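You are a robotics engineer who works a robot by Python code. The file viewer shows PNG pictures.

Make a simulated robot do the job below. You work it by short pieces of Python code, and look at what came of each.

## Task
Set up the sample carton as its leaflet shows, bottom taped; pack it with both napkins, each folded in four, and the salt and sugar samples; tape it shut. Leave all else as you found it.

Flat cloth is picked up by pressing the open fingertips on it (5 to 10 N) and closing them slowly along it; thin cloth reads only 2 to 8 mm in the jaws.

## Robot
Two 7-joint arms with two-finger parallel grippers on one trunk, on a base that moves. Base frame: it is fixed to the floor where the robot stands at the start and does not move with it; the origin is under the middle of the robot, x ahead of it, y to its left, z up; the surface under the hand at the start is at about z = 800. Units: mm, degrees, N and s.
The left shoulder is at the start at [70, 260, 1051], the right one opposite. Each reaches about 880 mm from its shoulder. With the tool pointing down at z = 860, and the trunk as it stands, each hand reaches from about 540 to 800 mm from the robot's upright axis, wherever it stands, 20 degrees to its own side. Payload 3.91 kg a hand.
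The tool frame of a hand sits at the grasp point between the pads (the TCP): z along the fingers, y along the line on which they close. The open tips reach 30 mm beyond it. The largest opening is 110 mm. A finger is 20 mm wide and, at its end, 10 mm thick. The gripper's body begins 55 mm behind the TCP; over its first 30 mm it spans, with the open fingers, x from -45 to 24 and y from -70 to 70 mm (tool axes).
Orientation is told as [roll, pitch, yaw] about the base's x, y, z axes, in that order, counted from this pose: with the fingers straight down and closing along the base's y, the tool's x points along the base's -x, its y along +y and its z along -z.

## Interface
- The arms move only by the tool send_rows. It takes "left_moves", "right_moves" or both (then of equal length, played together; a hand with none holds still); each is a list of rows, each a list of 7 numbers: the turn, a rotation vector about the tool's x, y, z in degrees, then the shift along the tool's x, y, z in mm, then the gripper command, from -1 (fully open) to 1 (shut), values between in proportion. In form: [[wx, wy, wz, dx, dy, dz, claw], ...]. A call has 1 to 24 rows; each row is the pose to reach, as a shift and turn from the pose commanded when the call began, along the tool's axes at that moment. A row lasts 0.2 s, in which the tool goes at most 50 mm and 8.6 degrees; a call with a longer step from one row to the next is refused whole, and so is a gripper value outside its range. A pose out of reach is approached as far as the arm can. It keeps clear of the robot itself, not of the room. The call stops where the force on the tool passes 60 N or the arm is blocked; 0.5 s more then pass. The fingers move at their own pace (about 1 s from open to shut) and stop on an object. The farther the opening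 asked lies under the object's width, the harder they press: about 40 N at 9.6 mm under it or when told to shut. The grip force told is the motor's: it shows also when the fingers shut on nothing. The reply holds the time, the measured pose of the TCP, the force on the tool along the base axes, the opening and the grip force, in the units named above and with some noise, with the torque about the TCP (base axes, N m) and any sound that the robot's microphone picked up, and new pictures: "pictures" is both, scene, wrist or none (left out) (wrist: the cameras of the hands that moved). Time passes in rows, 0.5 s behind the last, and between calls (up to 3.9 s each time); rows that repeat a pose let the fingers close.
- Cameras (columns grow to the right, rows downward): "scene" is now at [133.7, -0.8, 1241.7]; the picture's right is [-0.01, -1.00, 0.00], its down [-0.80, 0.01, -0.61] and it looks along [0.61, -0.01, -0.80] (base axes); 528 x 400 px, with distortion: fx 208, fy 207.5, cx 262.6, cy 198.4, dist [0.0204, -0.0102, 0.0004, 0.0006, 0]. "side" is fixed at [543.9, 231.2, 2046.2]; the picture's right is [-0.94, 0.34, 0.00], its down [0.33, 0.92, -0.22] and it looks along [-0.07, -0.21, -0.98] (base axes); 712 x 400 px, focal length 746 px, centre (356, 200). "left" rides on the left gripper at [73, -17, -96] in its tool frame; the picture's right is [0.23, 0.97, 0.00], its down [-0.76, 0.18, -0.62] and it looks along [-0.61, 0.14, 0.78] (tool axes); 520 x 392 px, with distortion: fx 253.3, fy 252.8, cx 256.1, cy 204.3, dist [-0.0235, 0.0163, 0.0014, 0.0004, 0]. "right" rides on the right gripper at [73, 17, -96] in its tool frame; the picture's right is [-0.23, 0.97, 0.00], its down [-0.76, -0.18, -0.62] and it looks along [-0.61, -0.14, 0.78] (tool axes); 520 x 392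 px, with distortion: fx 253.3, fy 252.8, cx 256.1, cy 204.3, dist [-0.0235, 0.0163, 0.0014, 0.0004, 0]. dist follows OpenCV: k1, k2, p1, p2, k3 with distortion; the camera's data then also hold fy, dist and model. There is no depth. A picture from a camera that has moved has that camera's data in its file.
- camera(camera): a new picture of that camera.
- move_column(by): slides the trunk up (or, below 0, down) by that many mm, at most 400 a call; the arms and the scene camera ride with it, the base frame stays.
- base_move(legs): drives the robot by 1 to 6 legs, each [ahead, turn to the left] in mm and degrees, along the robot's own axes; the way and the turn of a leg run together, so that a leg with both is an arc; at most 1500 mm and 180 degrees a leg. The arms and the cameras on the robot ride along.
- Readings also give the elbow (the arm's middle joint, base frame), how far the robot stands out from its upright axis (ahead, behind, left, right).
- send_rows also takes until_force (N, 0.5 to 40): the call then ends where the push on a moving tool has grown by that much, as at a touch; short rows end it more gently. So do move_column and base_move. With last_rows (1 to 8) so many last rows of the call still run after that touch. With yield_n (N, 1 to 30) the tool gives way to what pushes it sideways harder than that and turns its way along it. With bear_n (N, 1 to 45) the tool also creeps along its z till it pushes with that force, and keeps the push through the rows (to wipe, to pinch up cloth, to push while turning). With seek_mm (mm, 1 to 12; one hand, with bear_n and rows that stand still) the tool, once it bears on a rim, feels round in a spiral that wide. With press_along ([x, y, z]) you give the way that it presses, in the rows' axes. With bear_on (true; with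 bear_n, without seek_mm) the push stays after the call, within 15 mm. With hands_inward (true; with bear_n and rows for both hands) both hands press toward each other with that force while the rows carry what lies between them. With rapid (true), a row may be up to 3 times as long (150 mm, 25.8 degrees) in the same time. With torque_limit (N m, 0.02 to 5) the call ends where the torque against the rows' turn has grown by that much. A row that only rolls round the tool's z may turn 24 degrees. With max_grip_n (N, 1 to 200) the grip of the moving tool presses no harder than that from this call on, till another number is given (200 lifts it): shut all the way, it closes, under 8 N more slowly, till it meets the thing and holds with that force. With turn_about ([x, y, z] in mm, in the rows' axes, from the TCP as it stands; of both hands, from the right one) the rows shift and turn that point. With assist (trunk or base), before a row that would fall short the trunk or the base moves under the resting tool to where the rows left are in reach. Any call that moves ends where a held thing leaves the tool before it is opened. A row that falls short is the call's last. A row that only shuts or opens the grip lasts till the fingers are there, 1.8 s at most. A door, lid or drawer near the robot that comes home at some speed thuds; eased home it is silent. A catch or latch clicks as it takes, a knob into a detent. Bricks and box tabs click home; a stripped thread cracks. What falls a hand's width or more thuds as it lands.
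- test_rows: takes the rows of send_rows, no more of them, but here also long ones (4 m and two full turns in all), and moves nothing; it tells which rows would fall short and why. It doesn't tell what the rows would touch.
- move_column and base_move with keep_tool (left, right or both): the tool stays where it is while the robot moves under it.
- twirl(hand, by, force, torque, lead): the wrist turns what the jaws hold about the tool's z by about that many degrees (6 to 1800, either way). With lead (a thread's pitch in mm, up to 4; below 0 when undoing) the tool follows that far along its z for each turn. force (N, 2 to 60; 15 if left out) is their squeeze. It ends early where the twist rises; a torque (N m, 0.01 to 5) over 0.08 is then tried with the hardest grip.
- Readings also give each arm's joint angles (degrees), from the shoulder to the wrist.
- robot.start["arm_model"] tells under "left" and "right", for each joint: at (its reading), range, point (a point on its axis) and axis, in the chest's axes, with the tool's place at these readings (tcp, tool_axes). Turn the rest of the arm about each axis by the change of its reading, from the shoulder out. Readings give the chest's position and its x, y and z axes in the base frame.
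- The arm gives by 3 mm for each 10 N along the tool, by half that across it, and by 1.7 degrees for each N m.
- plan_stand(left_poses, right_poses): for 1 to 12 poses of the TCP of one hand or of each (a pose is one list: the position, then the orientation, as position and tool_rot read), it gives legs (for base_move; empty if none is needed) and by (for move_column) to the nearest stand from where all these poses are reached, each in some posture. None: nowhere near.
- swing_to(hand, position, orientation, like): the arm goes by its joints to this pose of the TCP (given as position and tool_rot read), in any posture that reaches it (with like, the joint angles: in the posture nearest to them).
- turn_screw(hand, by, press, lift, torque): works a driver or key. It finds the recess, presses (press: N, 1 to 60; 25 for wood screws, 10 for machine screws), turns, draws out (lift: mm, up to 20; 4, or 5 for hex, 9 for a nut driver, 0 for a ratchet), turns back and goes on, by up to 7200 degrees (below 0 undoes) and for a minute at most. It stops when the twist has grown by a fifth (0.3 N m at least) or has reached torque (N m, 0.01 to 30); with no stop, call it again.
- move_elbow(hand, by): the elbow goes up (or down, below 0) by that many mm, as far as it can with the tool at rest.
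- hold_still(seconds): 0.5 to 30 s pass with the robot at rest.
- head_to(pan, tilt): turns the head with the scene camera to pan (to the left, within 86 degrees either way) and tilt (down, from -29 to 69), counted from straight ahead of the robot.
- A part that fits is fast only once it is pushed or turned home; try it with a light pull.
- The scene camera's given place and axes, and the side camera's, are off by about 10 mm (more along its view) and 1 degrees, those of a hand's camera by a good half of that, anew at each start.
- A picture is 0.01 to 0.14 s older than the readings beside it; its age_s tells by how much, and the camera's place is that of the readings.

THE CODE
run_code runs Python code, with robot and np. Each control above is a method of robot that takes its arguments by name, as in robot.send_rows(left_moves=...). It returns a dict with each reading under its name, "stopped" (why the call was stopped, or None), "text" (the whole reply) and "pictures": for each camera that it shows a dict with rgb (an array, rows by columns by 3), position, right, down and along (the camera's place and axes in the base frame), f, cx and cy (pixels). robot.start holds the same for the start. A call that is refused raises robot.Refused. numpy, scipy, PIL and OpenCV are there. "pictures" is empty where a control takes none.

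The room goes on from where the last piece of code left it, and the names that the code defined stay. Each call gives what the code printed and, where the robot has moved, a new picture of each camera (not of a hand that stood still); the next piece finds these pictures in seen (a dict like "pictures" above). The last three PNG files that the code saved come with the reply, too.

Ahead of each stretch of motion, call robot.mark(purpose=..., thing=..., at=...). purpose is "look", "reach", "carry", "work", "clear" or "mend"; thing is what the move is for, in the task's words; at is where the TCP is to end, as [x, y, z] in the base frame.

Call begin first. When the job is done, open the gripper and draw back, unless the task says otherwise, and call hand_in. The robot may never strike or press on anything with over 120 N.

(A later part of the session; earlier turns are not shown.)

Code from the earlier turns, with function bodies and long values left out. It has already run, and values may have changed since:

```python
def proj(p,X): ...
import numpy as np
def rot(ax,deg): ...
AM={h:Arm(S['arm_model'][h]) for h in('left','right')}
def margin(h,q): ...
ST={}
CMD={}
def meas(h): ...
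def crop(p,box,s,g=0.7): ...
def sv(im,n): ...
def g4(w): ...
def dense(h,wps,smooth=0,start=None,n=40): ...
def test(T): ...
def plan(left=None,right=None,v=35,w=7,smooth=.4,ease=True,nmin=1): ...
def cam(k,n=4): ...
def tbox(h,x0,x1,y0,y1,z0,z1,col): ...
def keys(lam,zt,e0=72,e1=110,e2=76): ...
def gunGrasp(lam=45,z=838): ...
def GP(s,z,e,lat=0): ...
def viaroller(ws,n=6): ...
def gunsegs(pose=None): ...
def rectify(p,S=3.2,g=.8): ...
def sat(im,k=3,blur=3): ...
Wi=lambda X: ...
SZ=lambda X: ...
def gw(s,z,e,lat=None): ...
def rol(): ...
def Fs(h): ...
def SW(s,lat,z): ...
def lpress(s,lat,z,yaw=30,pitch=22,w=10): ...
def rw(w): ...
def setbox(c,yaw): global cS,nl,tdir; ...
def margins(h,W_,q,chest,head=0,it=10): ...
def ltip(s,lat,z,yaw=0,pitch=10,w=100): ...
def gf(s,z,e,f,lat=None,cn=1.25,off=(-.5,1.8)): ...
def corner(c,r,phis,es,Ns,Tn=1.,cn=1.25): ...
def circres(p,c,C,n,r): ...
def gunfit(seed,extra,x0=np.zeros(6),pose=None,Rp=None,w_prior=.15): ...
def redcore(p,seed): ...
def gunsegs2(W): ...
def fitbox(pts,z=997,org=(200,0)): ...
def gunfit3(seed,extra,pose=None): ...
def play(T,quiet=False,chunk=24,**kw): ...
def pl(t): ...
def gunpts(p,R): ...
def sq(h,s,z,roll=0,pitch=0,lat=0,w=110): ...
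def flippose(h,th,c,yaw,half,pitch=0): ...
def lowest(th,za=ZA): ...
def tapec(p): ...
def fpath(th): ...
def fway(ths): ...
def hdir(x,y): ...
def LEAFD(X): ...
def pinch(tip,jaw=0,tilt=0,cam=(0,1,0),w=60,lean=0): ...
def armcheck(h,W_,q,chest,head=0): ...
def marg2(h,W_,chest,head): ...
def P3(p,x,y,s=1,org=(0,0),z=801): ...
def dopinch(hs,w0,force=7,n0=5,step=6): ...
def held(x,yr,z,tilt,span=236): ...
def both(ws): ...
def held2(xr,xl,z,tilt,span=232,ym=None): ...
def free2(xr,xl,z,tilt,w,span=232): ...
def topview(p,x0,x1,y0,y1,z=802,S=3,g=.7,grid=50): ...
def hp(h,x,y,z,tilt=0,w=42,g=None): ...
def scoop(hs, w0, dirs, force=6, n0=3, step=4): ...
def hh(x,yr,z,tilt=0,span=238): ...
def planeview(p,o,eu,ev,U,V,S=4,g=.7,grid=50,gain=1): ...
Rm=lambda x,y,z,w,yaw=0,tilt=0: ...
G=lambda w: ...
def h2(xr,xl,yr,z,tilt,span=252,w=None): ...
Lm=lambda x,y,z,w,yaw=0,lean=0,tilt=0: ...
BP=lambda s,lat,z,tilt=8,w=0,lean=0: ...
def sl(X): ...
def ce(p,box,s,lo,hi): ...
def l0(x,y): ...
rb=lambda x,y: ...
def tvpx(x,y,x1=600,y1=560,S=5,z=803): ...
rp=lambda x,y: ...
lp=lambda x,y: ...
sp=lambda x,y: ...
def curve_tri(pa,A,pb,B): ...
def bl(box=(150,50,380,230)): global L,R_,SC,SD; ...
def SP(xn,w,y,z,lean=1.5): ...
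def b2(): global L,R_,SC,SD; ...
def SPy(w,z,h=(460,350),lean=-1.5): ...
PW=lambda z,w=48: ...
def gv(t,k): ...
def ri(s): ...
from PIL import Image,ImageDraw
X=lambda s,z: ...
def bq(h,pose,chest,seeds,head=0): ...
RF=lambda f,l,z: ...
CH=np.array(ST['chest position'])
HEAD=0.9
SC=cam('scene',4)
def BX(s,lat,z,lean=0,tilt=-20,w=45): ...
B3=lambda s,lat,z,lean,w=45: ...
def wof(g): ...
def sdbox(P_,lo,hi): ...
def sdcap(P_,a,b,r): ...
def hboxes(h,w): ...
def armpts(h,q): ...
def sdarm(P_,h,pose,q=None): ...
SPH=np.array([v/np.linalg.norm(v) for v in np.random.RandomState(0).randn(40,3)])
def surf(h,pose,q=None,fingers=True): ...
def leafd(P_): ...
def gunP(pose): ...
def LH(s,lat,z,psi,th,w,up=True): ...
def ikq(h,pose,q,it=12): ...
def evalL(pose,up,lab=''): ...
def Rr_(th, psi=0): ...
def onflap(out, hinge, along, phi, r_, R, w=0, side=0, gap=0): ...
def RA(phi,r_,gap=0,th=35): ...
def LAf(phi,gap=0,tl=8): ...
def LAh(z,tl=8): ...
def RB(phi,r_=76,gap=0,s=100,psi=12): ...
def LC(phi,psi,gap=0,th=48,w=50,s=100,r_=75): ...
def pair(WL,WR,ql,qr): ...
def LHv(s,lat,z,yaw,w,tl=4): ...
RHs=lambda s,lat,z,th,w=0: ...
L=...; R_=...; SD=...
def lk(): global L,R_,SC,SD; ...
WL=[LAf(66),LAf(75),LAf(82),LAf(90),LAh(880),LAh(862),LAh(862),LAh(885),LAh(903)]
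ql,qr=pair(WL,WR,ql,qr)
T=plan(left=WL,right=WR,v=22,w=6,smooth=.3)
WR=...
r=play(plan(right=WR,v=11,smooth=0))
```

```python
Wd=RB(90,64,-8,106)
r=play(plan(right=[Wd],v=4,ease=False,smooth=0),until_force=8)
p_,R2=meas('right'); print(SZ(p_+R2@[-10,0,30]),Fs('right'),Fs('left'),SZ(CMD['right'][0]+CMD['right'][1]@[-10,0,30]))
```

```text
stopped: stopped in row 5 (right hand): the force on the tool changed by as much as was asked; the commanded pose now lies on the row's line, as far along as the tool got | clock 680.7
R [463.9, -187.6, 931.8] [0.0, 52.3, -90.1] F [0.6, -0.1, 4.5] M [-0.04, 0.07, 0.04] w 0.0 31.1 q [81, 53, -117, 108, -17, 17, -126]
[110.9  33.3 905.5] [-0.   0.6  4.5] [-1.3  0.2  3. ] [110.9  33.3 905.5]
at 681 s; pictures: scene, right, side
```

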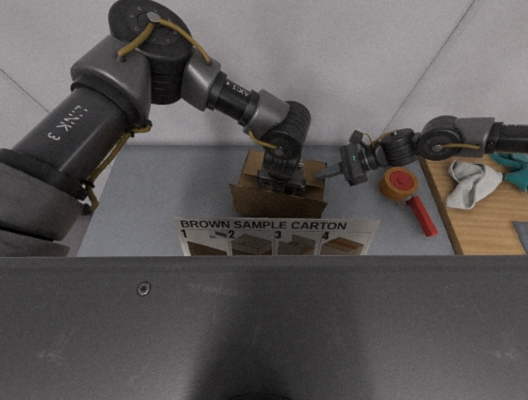

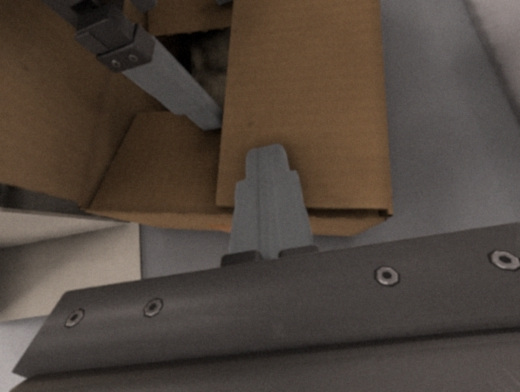

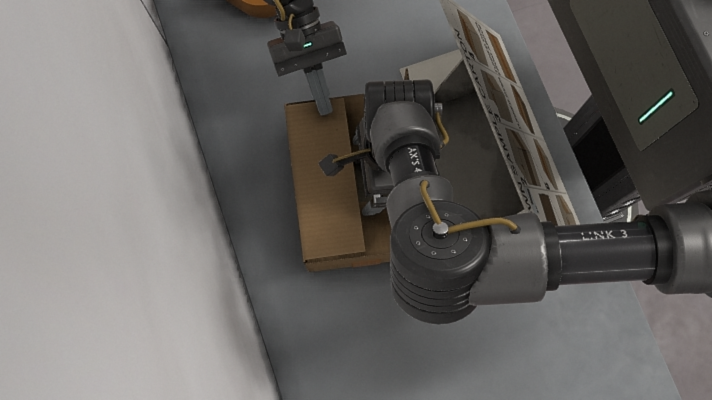

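```python
p_,R2=CMD['right']; RP=(p_-[0,0,5],R2,1)
r=play({'right':[(p_-[0,0,2.5],R2,1),RP]},quiet=True); print(Fs('right'),Fs('left'))
def LHs(s,lat,z,psi,th,w): return LH(s,lat,z,psi,th,w,False)
WL=[pinch(SW(0,-20,915),jaw=-12.3,tilt=8,cam=(1,0,0),w=108),pinch(SW(0,-22,965),jaw=-12.3,tilt=3,cam=(1,0,0),w=100),pinch(SW(15,-35,1016),jaw=5,tilt=0,cam=(1,0,0),w=80),pinch(SW(55,-70,1030),jaw=50,tilt=-18,cam=(1,0,0),w=56),LHs(88,-84,1012,5,50,50),LC(0,5,9,r_=80)]
ql=np.array(ST['left_joint angles']); qr=np.array(ST['right_joint angles'])
D_=dense('left',WL,0,None,2)[1:]
ql,qr=pair(D_,[RP]*len(D_),ql,qr)
# clearance to the upright near flap
NF=np.array([SW(s_,l_,z_) for s_ in np.linspace(-133,133,54) for l_ in (-93.5,-98.5) for z_ in np.linspace(905,999,20)])
print([round(sdarm(NF,'left',w_).min()) for w_ in dense('left',WL,.4,None,5)])
```

```text
[-0.   0.1 11.6] [-1.1  0.8  3.5]
L [  0. -17. 897.] 12 [93, -11, -115, 99, -65, -11, 6] leaf 90 | R [105.  32. 908.] 38 [62, 55, -88, 106, -35, 15, -133] leaf 138 | gap 44
L [ -0. -20. 915.] 12 [96, -11, -114, 100, -65, -6, 7] leaf 103 | R [105.  32. 908.] 38 [62, 55, -88, 106, -35, 15, -133] leaf 138 | gap 48
L [ -0. -21. 940.] 13 [100, -10, -114, 100, -64, 0, 7] leaf 106 | R [105.  32. 908.] 38 [62, 55, -88, 106, -35, 15, -133] leaf 138 | gap 56
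L [ -0. -22. 965.] 13 [104, -10, -113, 100, -63, 6, 6] leaf 112 | R [105.  32. 908.] 38 [62, 55, -88, 106, -35, 15, -133] leaf 138 | gap 72
L [  7. -28. 990.] 12 [108, -11, -112, 101, -63, 11, 16] leaf 110 | R [105.  32. 908.] 38 [62, 55, -88, 106, -35, 15, -133] leaf 138 | gap 82
L [  15.  -35. 1016.] 12 [111, -11, -110, 101, -62, 16, 26] leaf 110 | R [105.  32. 908.] 38 [62, 55, -88, 106, -35, 15, -133] leaf 138 | gap 87
L [  35.  -53. 1023.] 15 [109, -8, -107, 101, -59, 19, 48] leaf 97 | R [105.  32. 908.] 38 [62, 55, -88, 106, -35, 15, -133] leaf 138 | gap 93
L [  55.  -70. 1030.] 20 [105, -3, -103, 105, -56, 17, 71] leaf 72 | R [105.  32. 908.] 38 [62, 55, -88, 106, -35, 15, -133] leaf 138 | gap 98
L [  76.  -78. 1024.] 26 [96, 3, -98, 112, -52, 4, 85] leaf 59 | R [105.  32. 908.] 38 [62, 55, -88, 106, -35, 15, -133] leaf 138 | gap 96
L [  96.  -83. 1018.] 25 [85, 8, -93, 119, -49, -13, 97] leaf 28 | R [105.  32. 908.] 38 [62, 55, -88, 106, -35, 15, -133] leaf 138 | gap 87
L [  96.  -83. 1000.] 26 [81, 9, -92, 118, -50, -15, 93] leaf 25 | R [105.  32. 908.] 38 [62, 55, -88, 106, -35, 15, -133] leaf 138 | gap 79
L [ 97. -83. 982.] 27 [77, 9, -91, 117, -49, -17, 88] leaf 22 | R [105.  32. 908.] 38 [62, 55, -88, 106, -35, 15, -133] leaf 138 | gap 74
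[8, 10, 12, 13, 15, 17, 19, 25, 33, 43, 53, 54, 49, 44, 39, 35, 28, 24, 25, 24, 25, 23, 21, 18, 16, 14, 11, 10, 9, 9, 8]
at 681 s; pictures: scene, side
```

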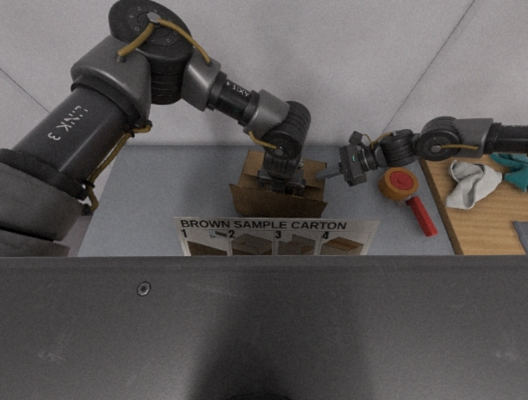

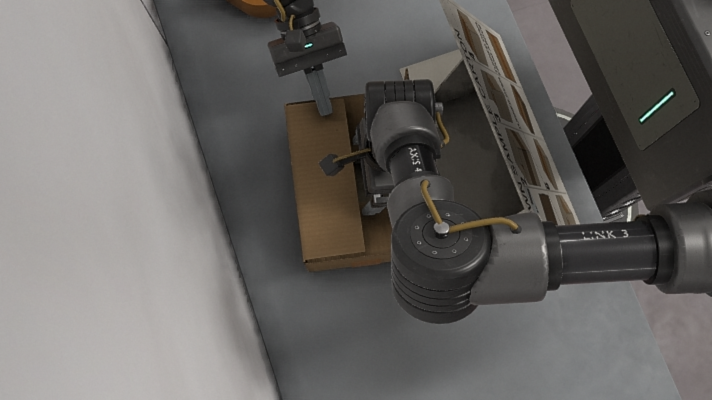

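```python
T=plan(left=WL,v=24,w=7.5)
r=test(T)
if 'every row' in r['text']:
    robot.mark(purpose="reach",thing="carton's near top flap",at=WL[-1][0].tolist())
    r=play(T); lk(); print(ST['left_elbow'])
    ql=np.array(ST['left_joint angles']); print(leafd(surf('left',(*meas('left'),g4(50)),ql)))
```

```text
TEST 21 rows: every row is in reach
stopped: None | clock 686.7
L [356.2, -111.9, 1003.3] [0.3, -42.1, -97.6] F [1.4, 0.2, 0.6] M [0.03, 0.16, -0.09] w 50.1 0.0 q [76, 10, -90, 117, -50, -16, 88]
F L [-0.5  1.3  0.6] R [-0.1  0.2 14.7]
[436.0, 293.0, 1191.0]
23.095365513762243
at 687 s; pictures: scene, left, side, sd.png, sc.png
```

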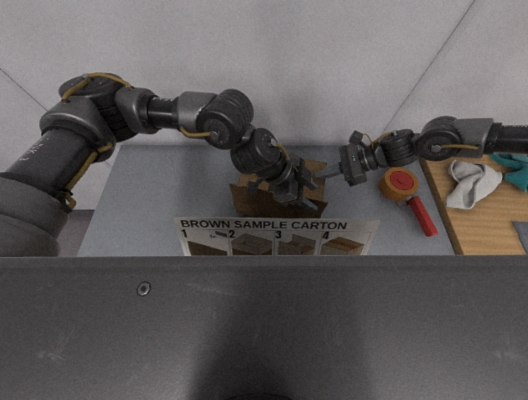

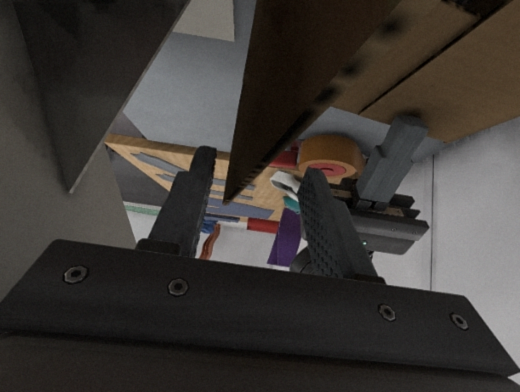

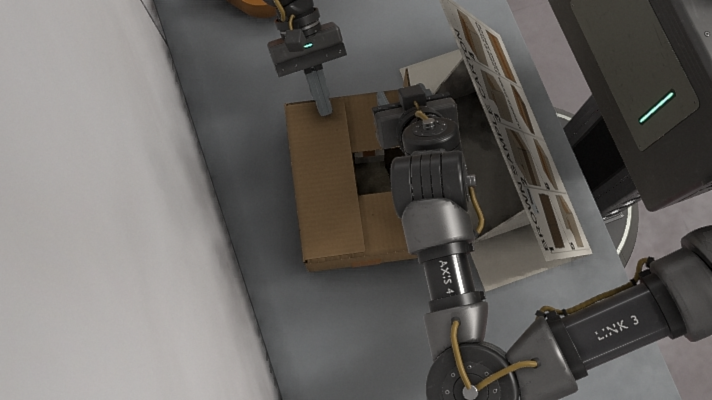

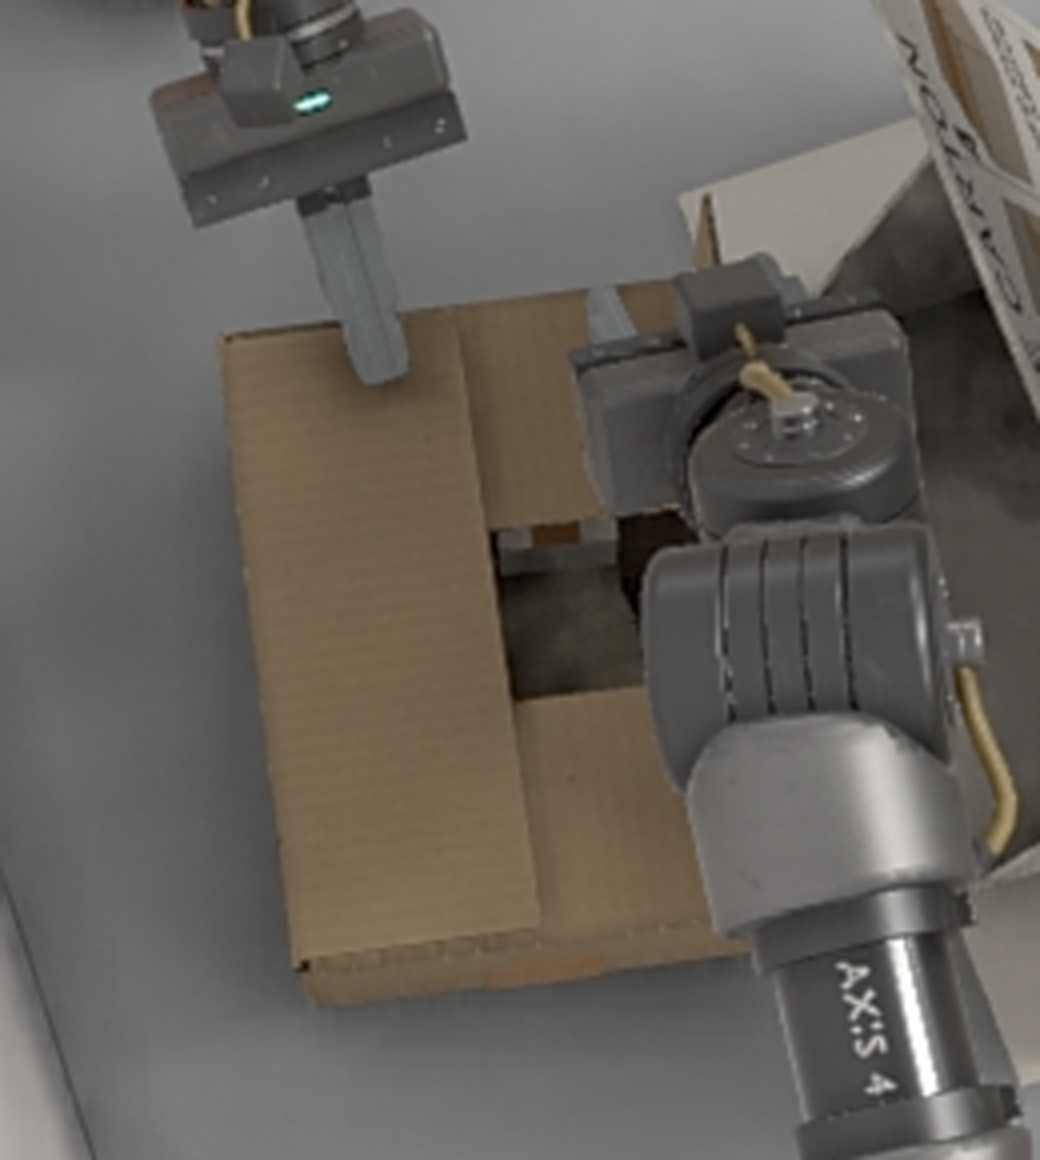

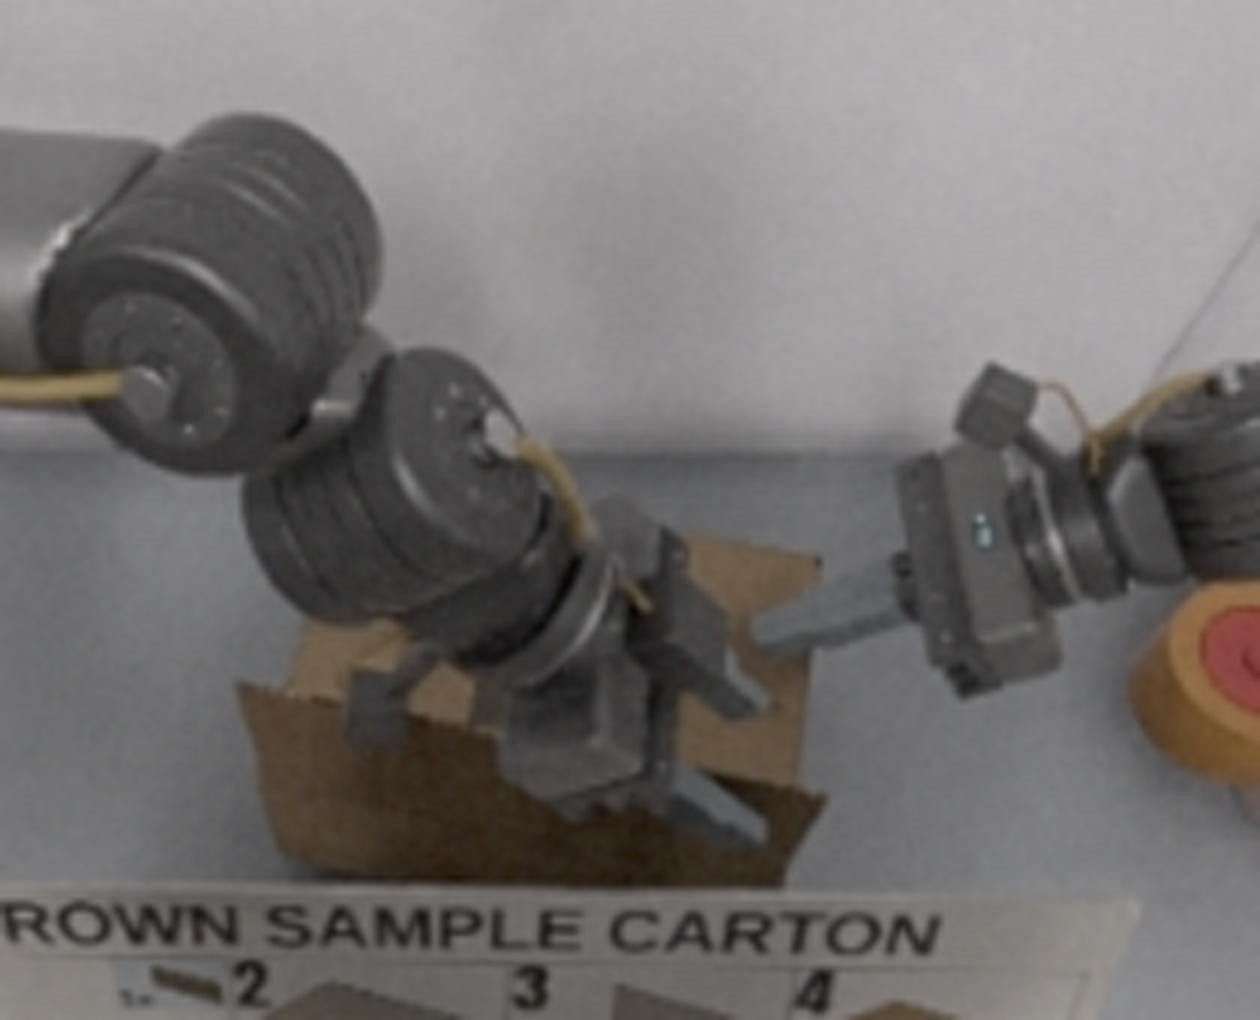

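```python
J=armpts('left',ql); p_,R2=meas('left'); print(((J-p_)@R2).round(), J.round())
def sdarm(P_,h,pose,q=None):
    p,R=pose[:2]; Q=(P_-p)@R; bx_,cp=hboxes(h,wof(pose[2])); D=[sdbox(Q,*b) for b in bx_]+[sdcap(Q,*c_) for c_ in cp]
    if q is not None:
        J=armpts(h,q); D+=[sdcap(P_,J[3],J[4],48),sdcap(P_,J[4],J[5],45),sdcap(P_,J[4],J[4],58),sdcap(P_,J[3],J[3],72),sdcap(P_,J[1],J[3],66)]
    return np.min(D,0)
def surf(h,pose,q=None,fingers=True):
    p,R=pose[:2]; bx_,cp=hboxes(h,wof(pose[2])); out=[]
    for lo,hi in (bx_ if fingers else bx_[4:]):
        ax=[np.linspace(l,u,max(2,int((u-l)/16)+1)) for l,u in zip(lo,hi)]; out.append(np.stack(np.meshgrid(*ax),-1).reshape(-1,3))
    for a,b,r_ in cp:
        for c_ in np.linspace(a,b,3): out.append(c_+r_*SPH)
    P_=p+np.vstack(out)@R.T
    if q is not None:
        J=armpts(h,q); P_=np.vstack([P_,J[4]+58*SPH,J[4]-58*SPH,J[3]+72*SPH]+[c_+48*SPH for c_ in np.linspace(J[3],J[4],7)]+[c_+45*SPH for c_ in np.linspace(J[4],J[5],3)]+[c_+66*SPH for c_ in np.linspace(J[1],J[3],5)[2:]])
    return P_
# overlay the model on the side picture
im_=Image.fromarray(crop(SD,(230,0,620,400),3)) if isinstance(crop(SD,(230,0,620,400),3),np.ndarray) else crop(SD,(230,0,620,400),3)
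dr=ImageDraw.Draw(im_)
for u,v in proj(SD,surf('left',(*meas('left'),g4(50)),ql)): dr.point(((u-230+.5)*3,(v+.5)*3),fill='cyan')
im_.save('a.png')
qg=np.array([112,-16,-129,53,-38,89,16.]); GS=[]
for (s_,z_,e_) in [(-148,855,112),(-148,895,112),(-130,919,108),(-90,919,104),(-60,919,100),(-30,919,96),(20,919,88),(70,919,80),(130,919,72),(153,885,68),(146,845,66),(146,845,86)]:
    w_=gw(s_,z_,e_); qg,m_=ikq('right',w_,qg); GS.append((s_,w_,qg.copy(),np.vstack([gunP(w_),surf('right',w_,qg)])))
print([g[3][:,0].max().round() for g in GS])
for psi,th,w in [(35,42,40),(45,42,50),(45,48,50),(50,45,56),(55,48,64)]:
    evalL(LH(80,0,905,psi,th,w,False),False,f'{psi} {th}')
evalL(LH(-80,-78,905,25,35,10,False),False,'side')
```

```text
[[   1. -319. -380.]
 [  54. -330. -428.]
 [  98. -225. -431.]
 [ 180.   28. -416.]
 [   1.   23. -265.]
 [  -0.    1. -191.]
 [  -0.    1. -136.]] [[  71.  183. 1284.]
 [  70.  255. 1284.]
 [ 178.  276. 1257.]
 [ 437.  293. 1192.]
 [ 402.   62. 1200.]
 [ 373.   15. 1145.]
 [ 369.  -22. 1104.]]
[np.float64(675.0), np.float64(675.0), np.float64(667.0), np.float64(654.0), np.float64(642.0), np.float64(631.0), np.float64(612.0), np.float64(593.0), np.float64(572.0), np.float64(566.0), np.float64(572.0), np.float64(583.0)]
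35 42 m 35 [53, 12, -79, 108, -43, -42, 79] el [ 372.  307. 1059.] leaf 54 top 14 gun [3, -4, -12, -13, -11, -23, -21, -9, 16]
45 42 m 33 [49, 10, -78, 110, -43, -54, 84] el [ 360.  294. 1042.] leaf 28 top 17 gun [24, 18, 6, 4, -7, -20, -24, -9, 11]
45 48 m 29 [62, 6, -88, 108, -52, -49, 105] el [ 406.  268. 1107.] leaf 42 top 31 gun [20, 20, 4, -9, -13, -16, -19, -9, 10]
50 45 m 29 [55, 6, -82, 109, -51, -58, 101] el [ 382.  271. 1068.] leaf 24 top 33 gun [32, 26, 10, -1, -1, -24, -21, -8, 7]
55 48 m 24 [63, 2, -89, 108, -60, -57, 122] el [ 408.  241. 1112.] leaf 26 top 39 gun [28, 28, 17, 6, 1, -21, -23, -10, 2]
side m 20 [38, 42, -65, 124, -40, -20, 57] el [ 260.  491. 1055.] leaf 53 top 63 gun [12, 10, 7, 9, 28, 44, 88, 133, 189]
at 687 s; pictures: a.png
```

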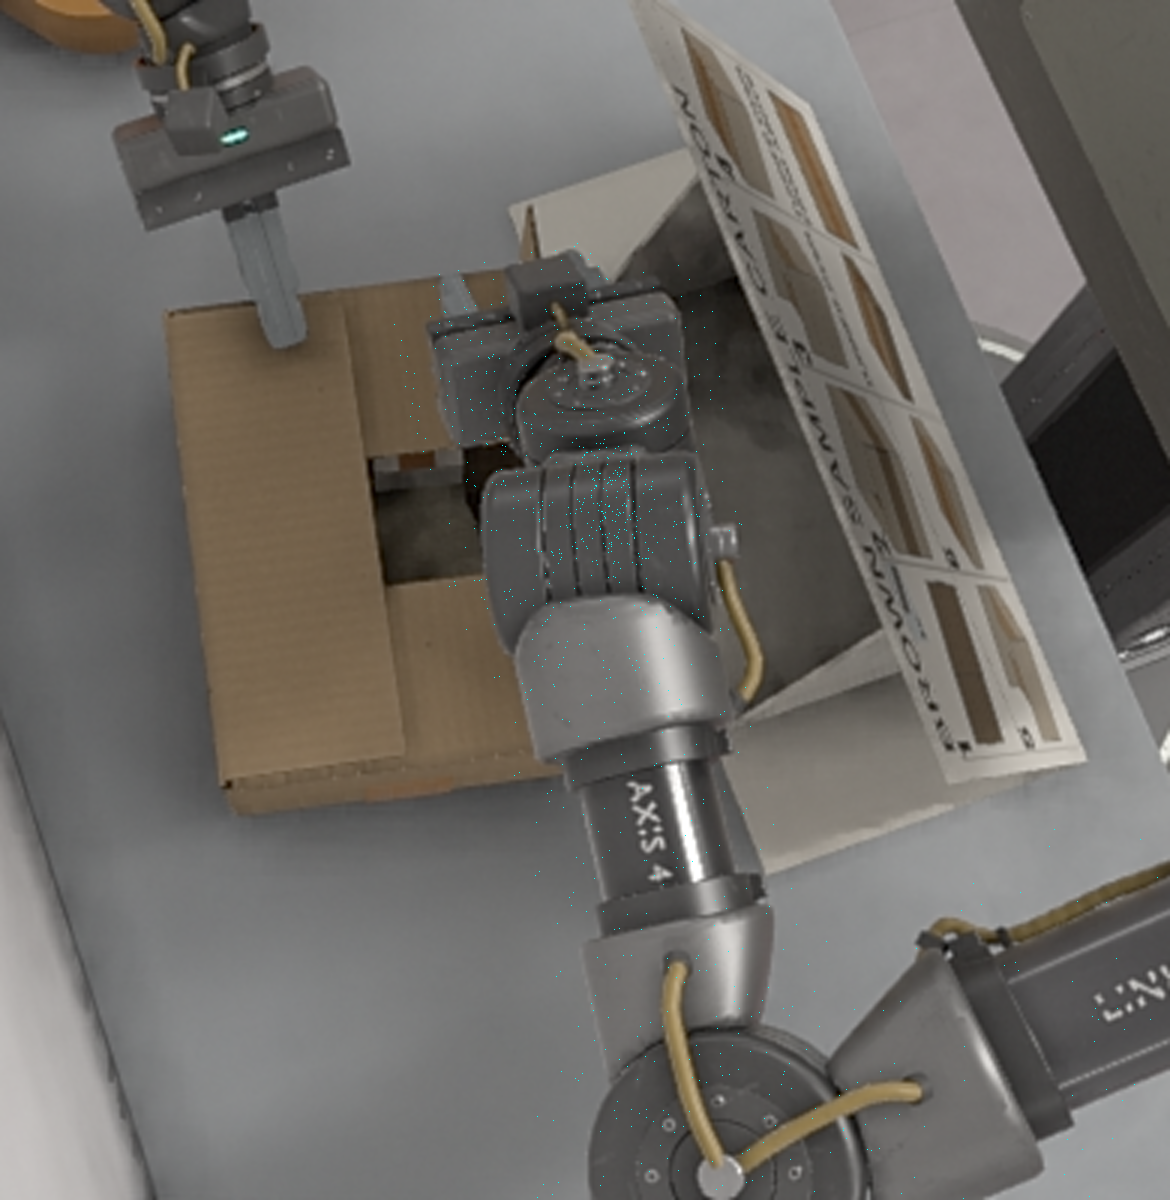

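```python
def qswivel(h,pose,q,dz):
    # move elbow along null space until elbow height changes by dz
    Rc=rot([0,0,1],HEAD); p,R=Rc.T@(pose[0]-CH),Rc.T@pose[1]; a=AM[h]; q=np.array(q,float); q,e=a.ik(p,R,q); z0=armpts(h,q)[3][2]
    for _ in range(40):
        P,Rr,pts,axs=a.fk(q); Jm=np.vstack([np.cross(axs,P-pts).T,200*axs.T]); nv=np.linalg.svd(Jm)[2][-1]
        err=z0+dz-armpts(h,q)[3][2]
        if abs(err)<3: break
        g=(armpts(h,q+nv*.5)[3][2]-armpts(h,q)[3][2])/.5
        q,e=a.ik(p,R,q+nv*np.clip(err/g,-4,4))
    return q
GS2=[]; qg=np.array([112,-16,-129,53,-38,89,16.])
for (s_,z_,e_) in [(-160,960,112),(-148,855,112),(-148,900,112),(-130,919,110),(-100,919,108),(-80,919,106)]:
    w_=gw(s_,z_,e_); qg,m_=ikq('right',w_,qg); GS2.append((gunP(w_),surf('right',w_,qg)))
for s0,psi,th,w in [(80,45,42,50),(80,50,45,56),(80,55,48,64),(90,45,45,50),(90,50,48,50),(90,55,50,56),(95,55,52,50),(95,60,54,56)]:
    pose=LH(s0,0,905,psi,th,w,False); q0,m_=ikq('left',pose,[62,6,-88,108,-52,-49,105])
    for dz in (60,0,-50):
        q_=qswivel('left',pose,q0,dz); J=armpts('left',q_)
        print((s0,psi,th,w),'el',J[3].round(),'m',round(margin('left',q_)),'leaf',round(leafd(surf('left',pose,q_))),'gun',[round(sdarm(g[0],'left',pose,q_).min()) for g in GS2],'hand only',[round(sdarm(g[0],'left',pose).min()) for g in GS2[-3:]],'rarm',min(round(sdarm(g[1],'left',pose,q_).min()) for g in GS2))
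```

```text
(80, 45, 42, 50) el [ 400.  293. 1101.] m 33 leaf 28 gun [20, 25, 20, 7, 2, 3] hand only [62, 36, 15] rarm 14
(80, 45, 42, 50) el [ 359.  294. 1041.] m 33 leaf 28 gun [23, 24, 17, 7, 5, 4] hand only [62, 36, 15] rarm 19
(80, 45, 42, 50) el [311. 277. 991.] m 30 leaf 28 gun [23, 26, 18, 9, 8, 8] hand only [62, 36, 15] rarm 27
(80, 50, 45, 56) el [ 416.  265. 1127.] m 28 leaf 24 gun [15, 29, 26, 16, 3, 1] hand only [75, 43, 22] rarm 9
(80, 50, 45, 56) el [ 381.  271. 1067.] m 29 leaf 24 gun [25, 31, 24, 13, -1, -1] hand only [75, 43, 22] rarm 9
(80, 50, 45, 56) el [ 340.  263. 1017.] m 26 leaf 24 gun [33, 29, 27, 10, 0, 1] hand only [75, 43, 22] rarm 12
(80, 55, 48, 64) el [ 431.  227. 1171.] m 23 leaf 26 gun [8, 21, 21, 21, 19, 14] hand only [83, 52, 31] rarm 16
(80, 55, 48, 64) el [ 408.  241. 1111.] m 24 leaf 26 gun [11, 29, 28, 17, 13, 5] hand only [83, 52, 31] rarm 10
(80, 55, 48, 64) el [ 377.  242. 1061.] m 17 leaf 26 gun [26, 35, 27, 18, 5, -2] hand only [83, 52, 31] rarm 4
(90, 45, 45, 50) el [ 417.  267. 1129.] m 29 leaf 32 gun [11, 24, 21, 10, -4, -5] hand only [70, 45, 26] rarm 3
(90, 45, 45, 50) el [ 383.  272. 1069.] m 29 leaf 32 gun [20, 26, 19, 7, -7, -7] hand only [70, 45, 26] rarm 3
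(90, 45, 45, 50) el [ 342.  262. 1019.] m 27 leaf 32 gun [28, 23, 21, 5, -7, -6] hand only [70, 45, 26] rarm 5
(90, 50, 48, 50) el [ 430.  234. 1164.] m 24 leaf 31 gun [5, 19, 20, 19, 11, 5] hand only [82, 55, 33] rarm 9
(90, 50, 48, 50) el [ 405.  246. 1104.] m 25 leaf 31 gun [14, 26, 23, 13, 5, -3] hand only [82, 55, 33] rarm 3
(90, 50, 48, 50) el [ 373.  244. 1055.] m 21 leaf 27 gun [24, 32, 23, 14, -3, -9] hand only [82, 55, 33] rarm -2
(90, 55, 50, 56) el [ 435.  204. 1193.] m 19 leaf 32 gun [4, 16, 14, 15, 17, 14] hand only [93, 63, 41] rarm 14
(90, 55, 50, 56) el [ 417.  220. 1133.] m 22 leaf 32 gun [-1, 23, 23, 18, 16, 8] hand only [93, 63, 41] rarm 17
(90, 55, 50, 56) el [ 391.  223. 1083.] m 15 leaf 32 gun [18, 31, 25, 16, 11, 2] hand only [93, 63, 41] rarm 7
(95, 55, 52, 50) el [ 437.  188. 1212.] m 16 leaf 33 gun [4, 15, 9, 11, 14, 15] hand only [96, 68, 46] rarm 19
(95, 55, 52, 50) el [ 423.  205. 1152.] m 19 leaf 33 gun [-5, 18, 18, 17, 15, 8] hand only [96, 68, 46] rarm 14
(95, 55, 52, 50) el [ 400.  210. 1102.] m 13 leaf 33 gun [6, 26, 22, 15, 12, 1] hand only [96, 68, 46] rarm 15
(95, 60, 54, 56) el [ 434.  159. 1236.] m 12 leaf 28 gun [-16, 23, -5, 8, 12, 15] hand only [107, 76, 53] rarm 11
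(95, 60, 54, 56) el [ 426.  180. 1176.] m 15 leaf 28 gun [-14, 10, 11, 14, 15, 15] hand only [107, 76, 53] rarm 3
(95, 60, 54, 56) el [ 409.  187. 1126.] m 8 leaf 28 gun [-6, 23, 11, 15, 16, 13] hand only [107, 76, 53] rarm 20
at 687 s; pictures: none, as the robot has not moved
```

```python
keys=[(0,5,50,80,100),(12,7,50,79,100),(24,12,50,78,101),(36,19,52,77,103),(48,27,55,76,105),(60,36,58,75,107),(72,45,61,74,110),(83,53,64,73,112)]
WL=[LC(ph,ps,0,48,w,ss,rr) for ph,ps,w,rr,ss in keys]
ql=np.array(ST['left_joint angles']); qr=np.array(ST['right_joint angles'])
ql,qr=pair(WL+[LC(90,55,0,48,64,112,73)],[RP]*9,ql,qr)
for (ph,*_),w_ in zip(keys,WL):
    a=np.radians(ph); E=np.array([SW(s_,-96+97*np.sin(a)+k*np.cos(a),902+97*np.cos(a)-k*np.sin(a)) for s_ in np.linspace(-133,133,107) for k in(-2.5,2.5)])
    print(ph,'edge clearance',round(sdarm(E,'left',w_).min(),1))
```

```text
L [ 97. -74. 982.] 29 [77, 9, -91, 115, -49, -15, 87] leaf 31 | R [105.  32. 908.] 38 [62, 55, -88, 106, -35, 15, -133] leaf 138 | gap 71
L [ 96. -58. 981.] 31 [77, 9, -91, 113, -49, -15, 87] leaf 46 | R [105.  32. 908.] 38 [62, 55, -88, 106, -35, 15, -133] leaf 138 | gap 70
L [ 95. -42. 977.] 32 [76, 9, -91, 112, -49, -18, 90] leaf 58 | R [105.  32. 908.] 38 [62, 55, -88, 106, -35, 15, -133] leaf 138 | gap 62
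L [ 93. -28. 969.] 32 [75, 9, -91, 112, -49, -24, 94] leaf 59 | R [105.  32. 908.] 38 [62, 55, -88, 106, -35, 15, -133] leaf 138 | gap 56
L [ 90. -16. 959.] 31 [73, 8, -90, 112, -50, -31, 99] leaf 58 | R [105.  32. 908.] 38 [62, 55, -88, 106, -35, 15, -133] leaf 138 | gap 49
L [ 87.  -8. 946.] 30 [70, 7, -91, 112, -52, -40, 107] leaf 58 | R [105.  32. 908.] 38 [62, 55, -88, 106, -35, 15, -133] leaf 138 | gap 44
L [ 85.  -3. 933.] 28 [68, 5, -91, 111, -55, -48, 115] leaf 42 | R [105.  32. 908.] 38 [62, 55, -88, 106, -35, 15, -133] leaf 138 | gap 39
L [ 82.  -2. 920.] 25 [66, 2, -92, 110, -59, -55, 125] leaf 28 | R [105.  32. 908.] 38 [62, 55, -88, 106, -35, 15, -133] leaf 138 | gap 34
L [ 82.  -2. 911.] 24 [64, 2, -91, 109, -60, -58, 125] leaf 21 | R [105.  32. 908.] 38 [62, 55, -88, 106, -35, 15, -133] leaf 138 | gap 33
0 edge clearance 0.8
12 edge clearance 4.2
24 edge clearance 8.0
36 edge clearance 10.6
48 edge clearance 12.1
60 edge clearance 13.5
72 edge clearance 10.6
83 edge clearance 7.0
at 687 s; pictures: none, as the robot has not moved
```

```python
T=plan(left=WL,v=11,w=5,smooth=0)
r=test(T)
if 'every row' in r['text']:
    robot.mark(purpose="work",thing="carton's near top flap",at=LC(90,55,0,48,64,112,73)[0].tolist())
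    r=play(T); lk(); print(ST['left_elbow'])
```

```text
TEST 14 rows: every row is in reach
stopped: None | clock 690.0
L [423.0, -118.2, 942.2] [-0.7, -42.3, -49.1] F [1.8, 3.1, 5.3] M [-0.01, 0.26, -0.12] w 64.2 0.1 q [68, 3, -94, 111, -57, -54, 125]
F L [-3.4  1.1  5.3] R [-0.3  0.3 14. ]
[420.0, 246.0, 1137.0]
at 690 s; pictures: scene, left, side, sd.png, sc.png
```

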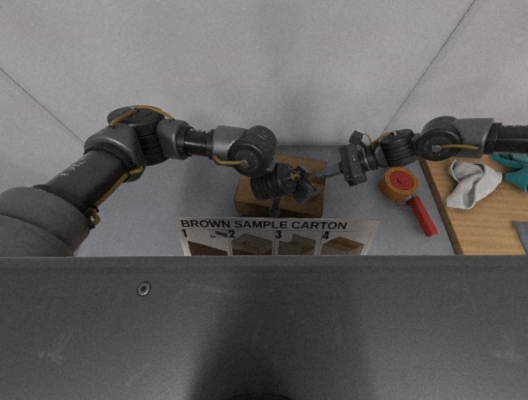

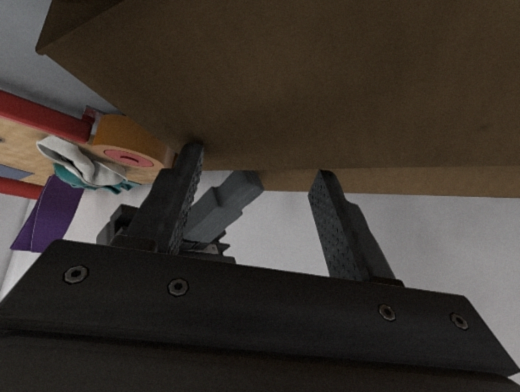

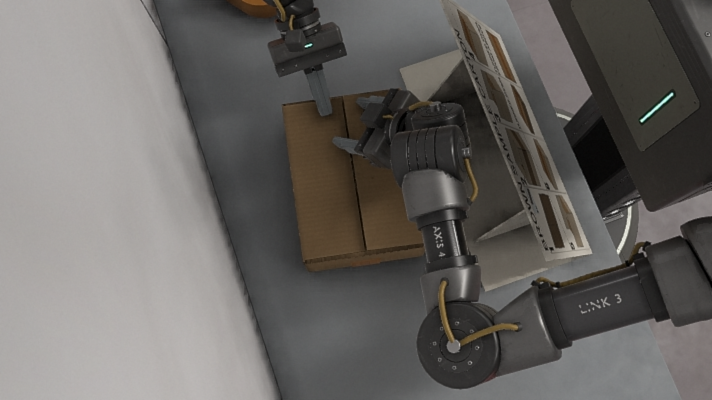

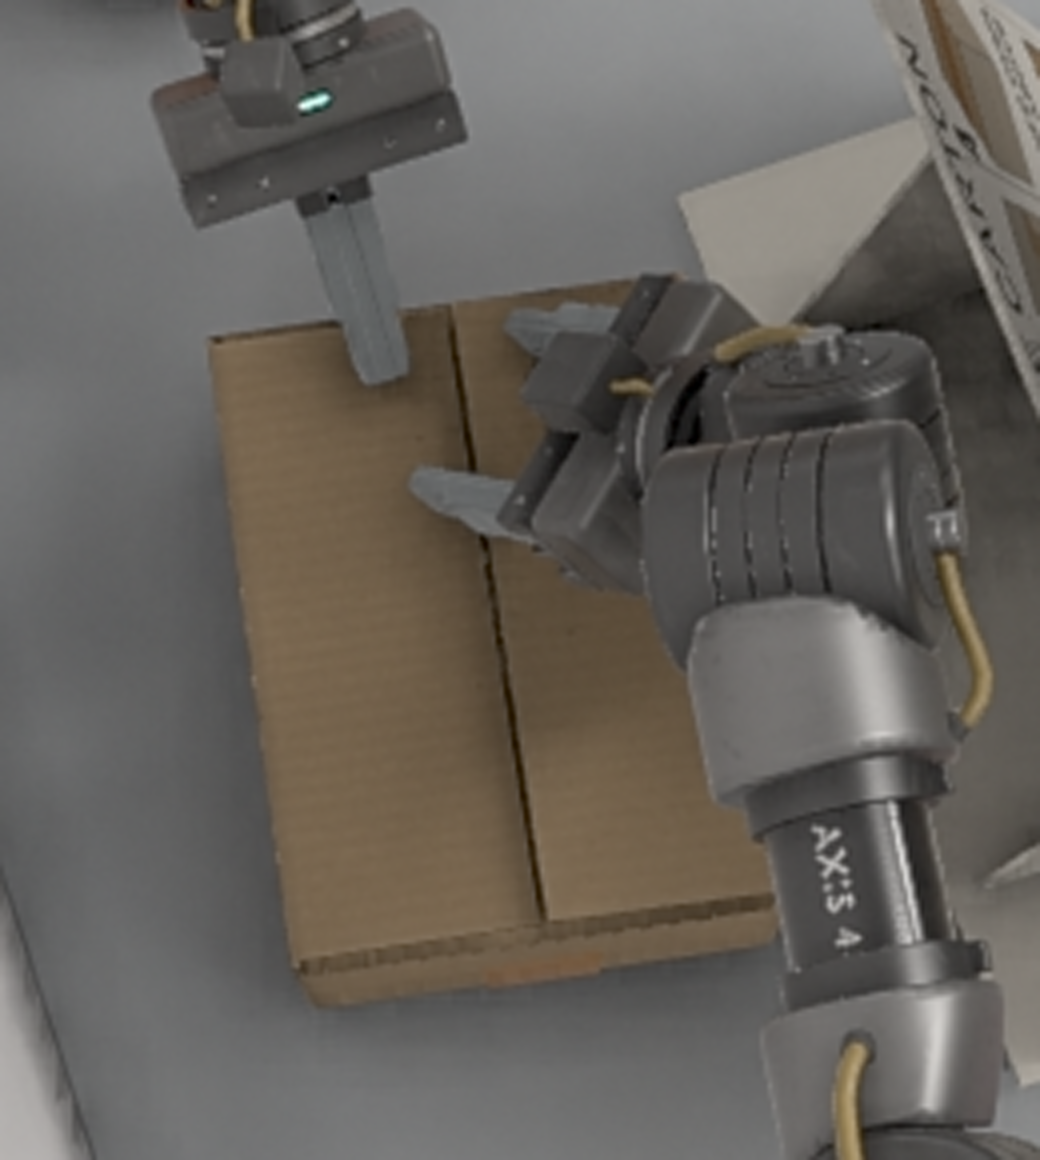

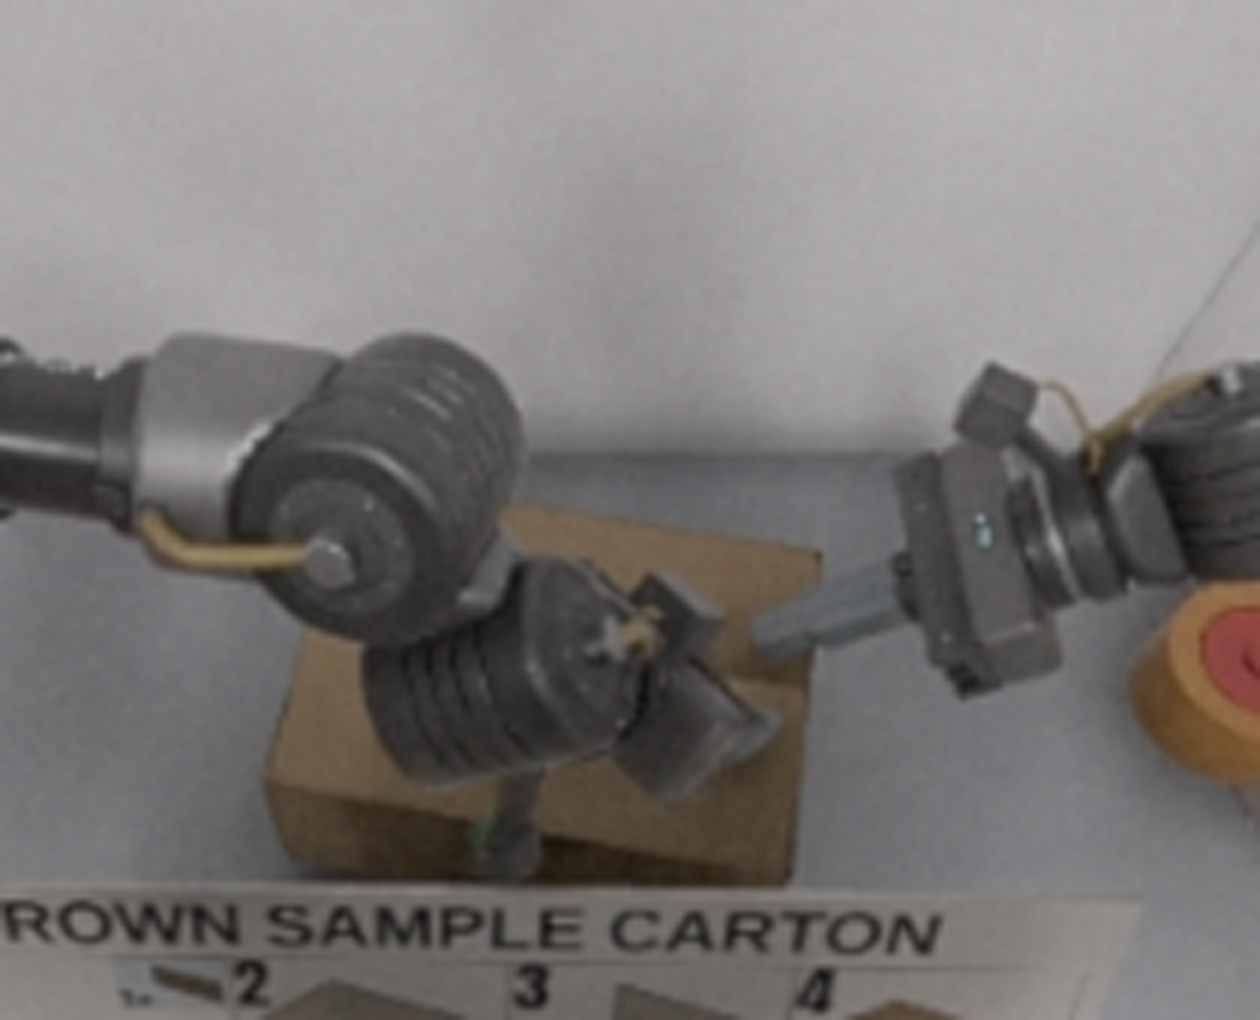

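```python
HL=lambda z:LH(78,-3,z,55,48,64,False)
r=play(plan(left=[HL(898)],v=5,smooth=0,ease=False)); lk()
p_,R2=meas('left'); print([SZ(p_+R2@[10,sg*37,30]) for sg in (1,-1)])
```

```text
stopped: None | clock 691.3
L [424.4, -119.6, 932.7] [-0.3, -42.7, -47.7] F [-4.9, 4.6, 19.1] M [-0.02, 0.21, -0.28] w 64.5 0.1 q [67, 2, -95, 109, -54, -56, 124]
F L [-3.5 -5.8 19.1] R [-0.2  0.3 12.7]
[array([ 47.7,  16. , 903.7]), array([107.9, -27.1, 904. ])]
at 691 s; pictures: scene, left, side, sd.png, sc.png
```

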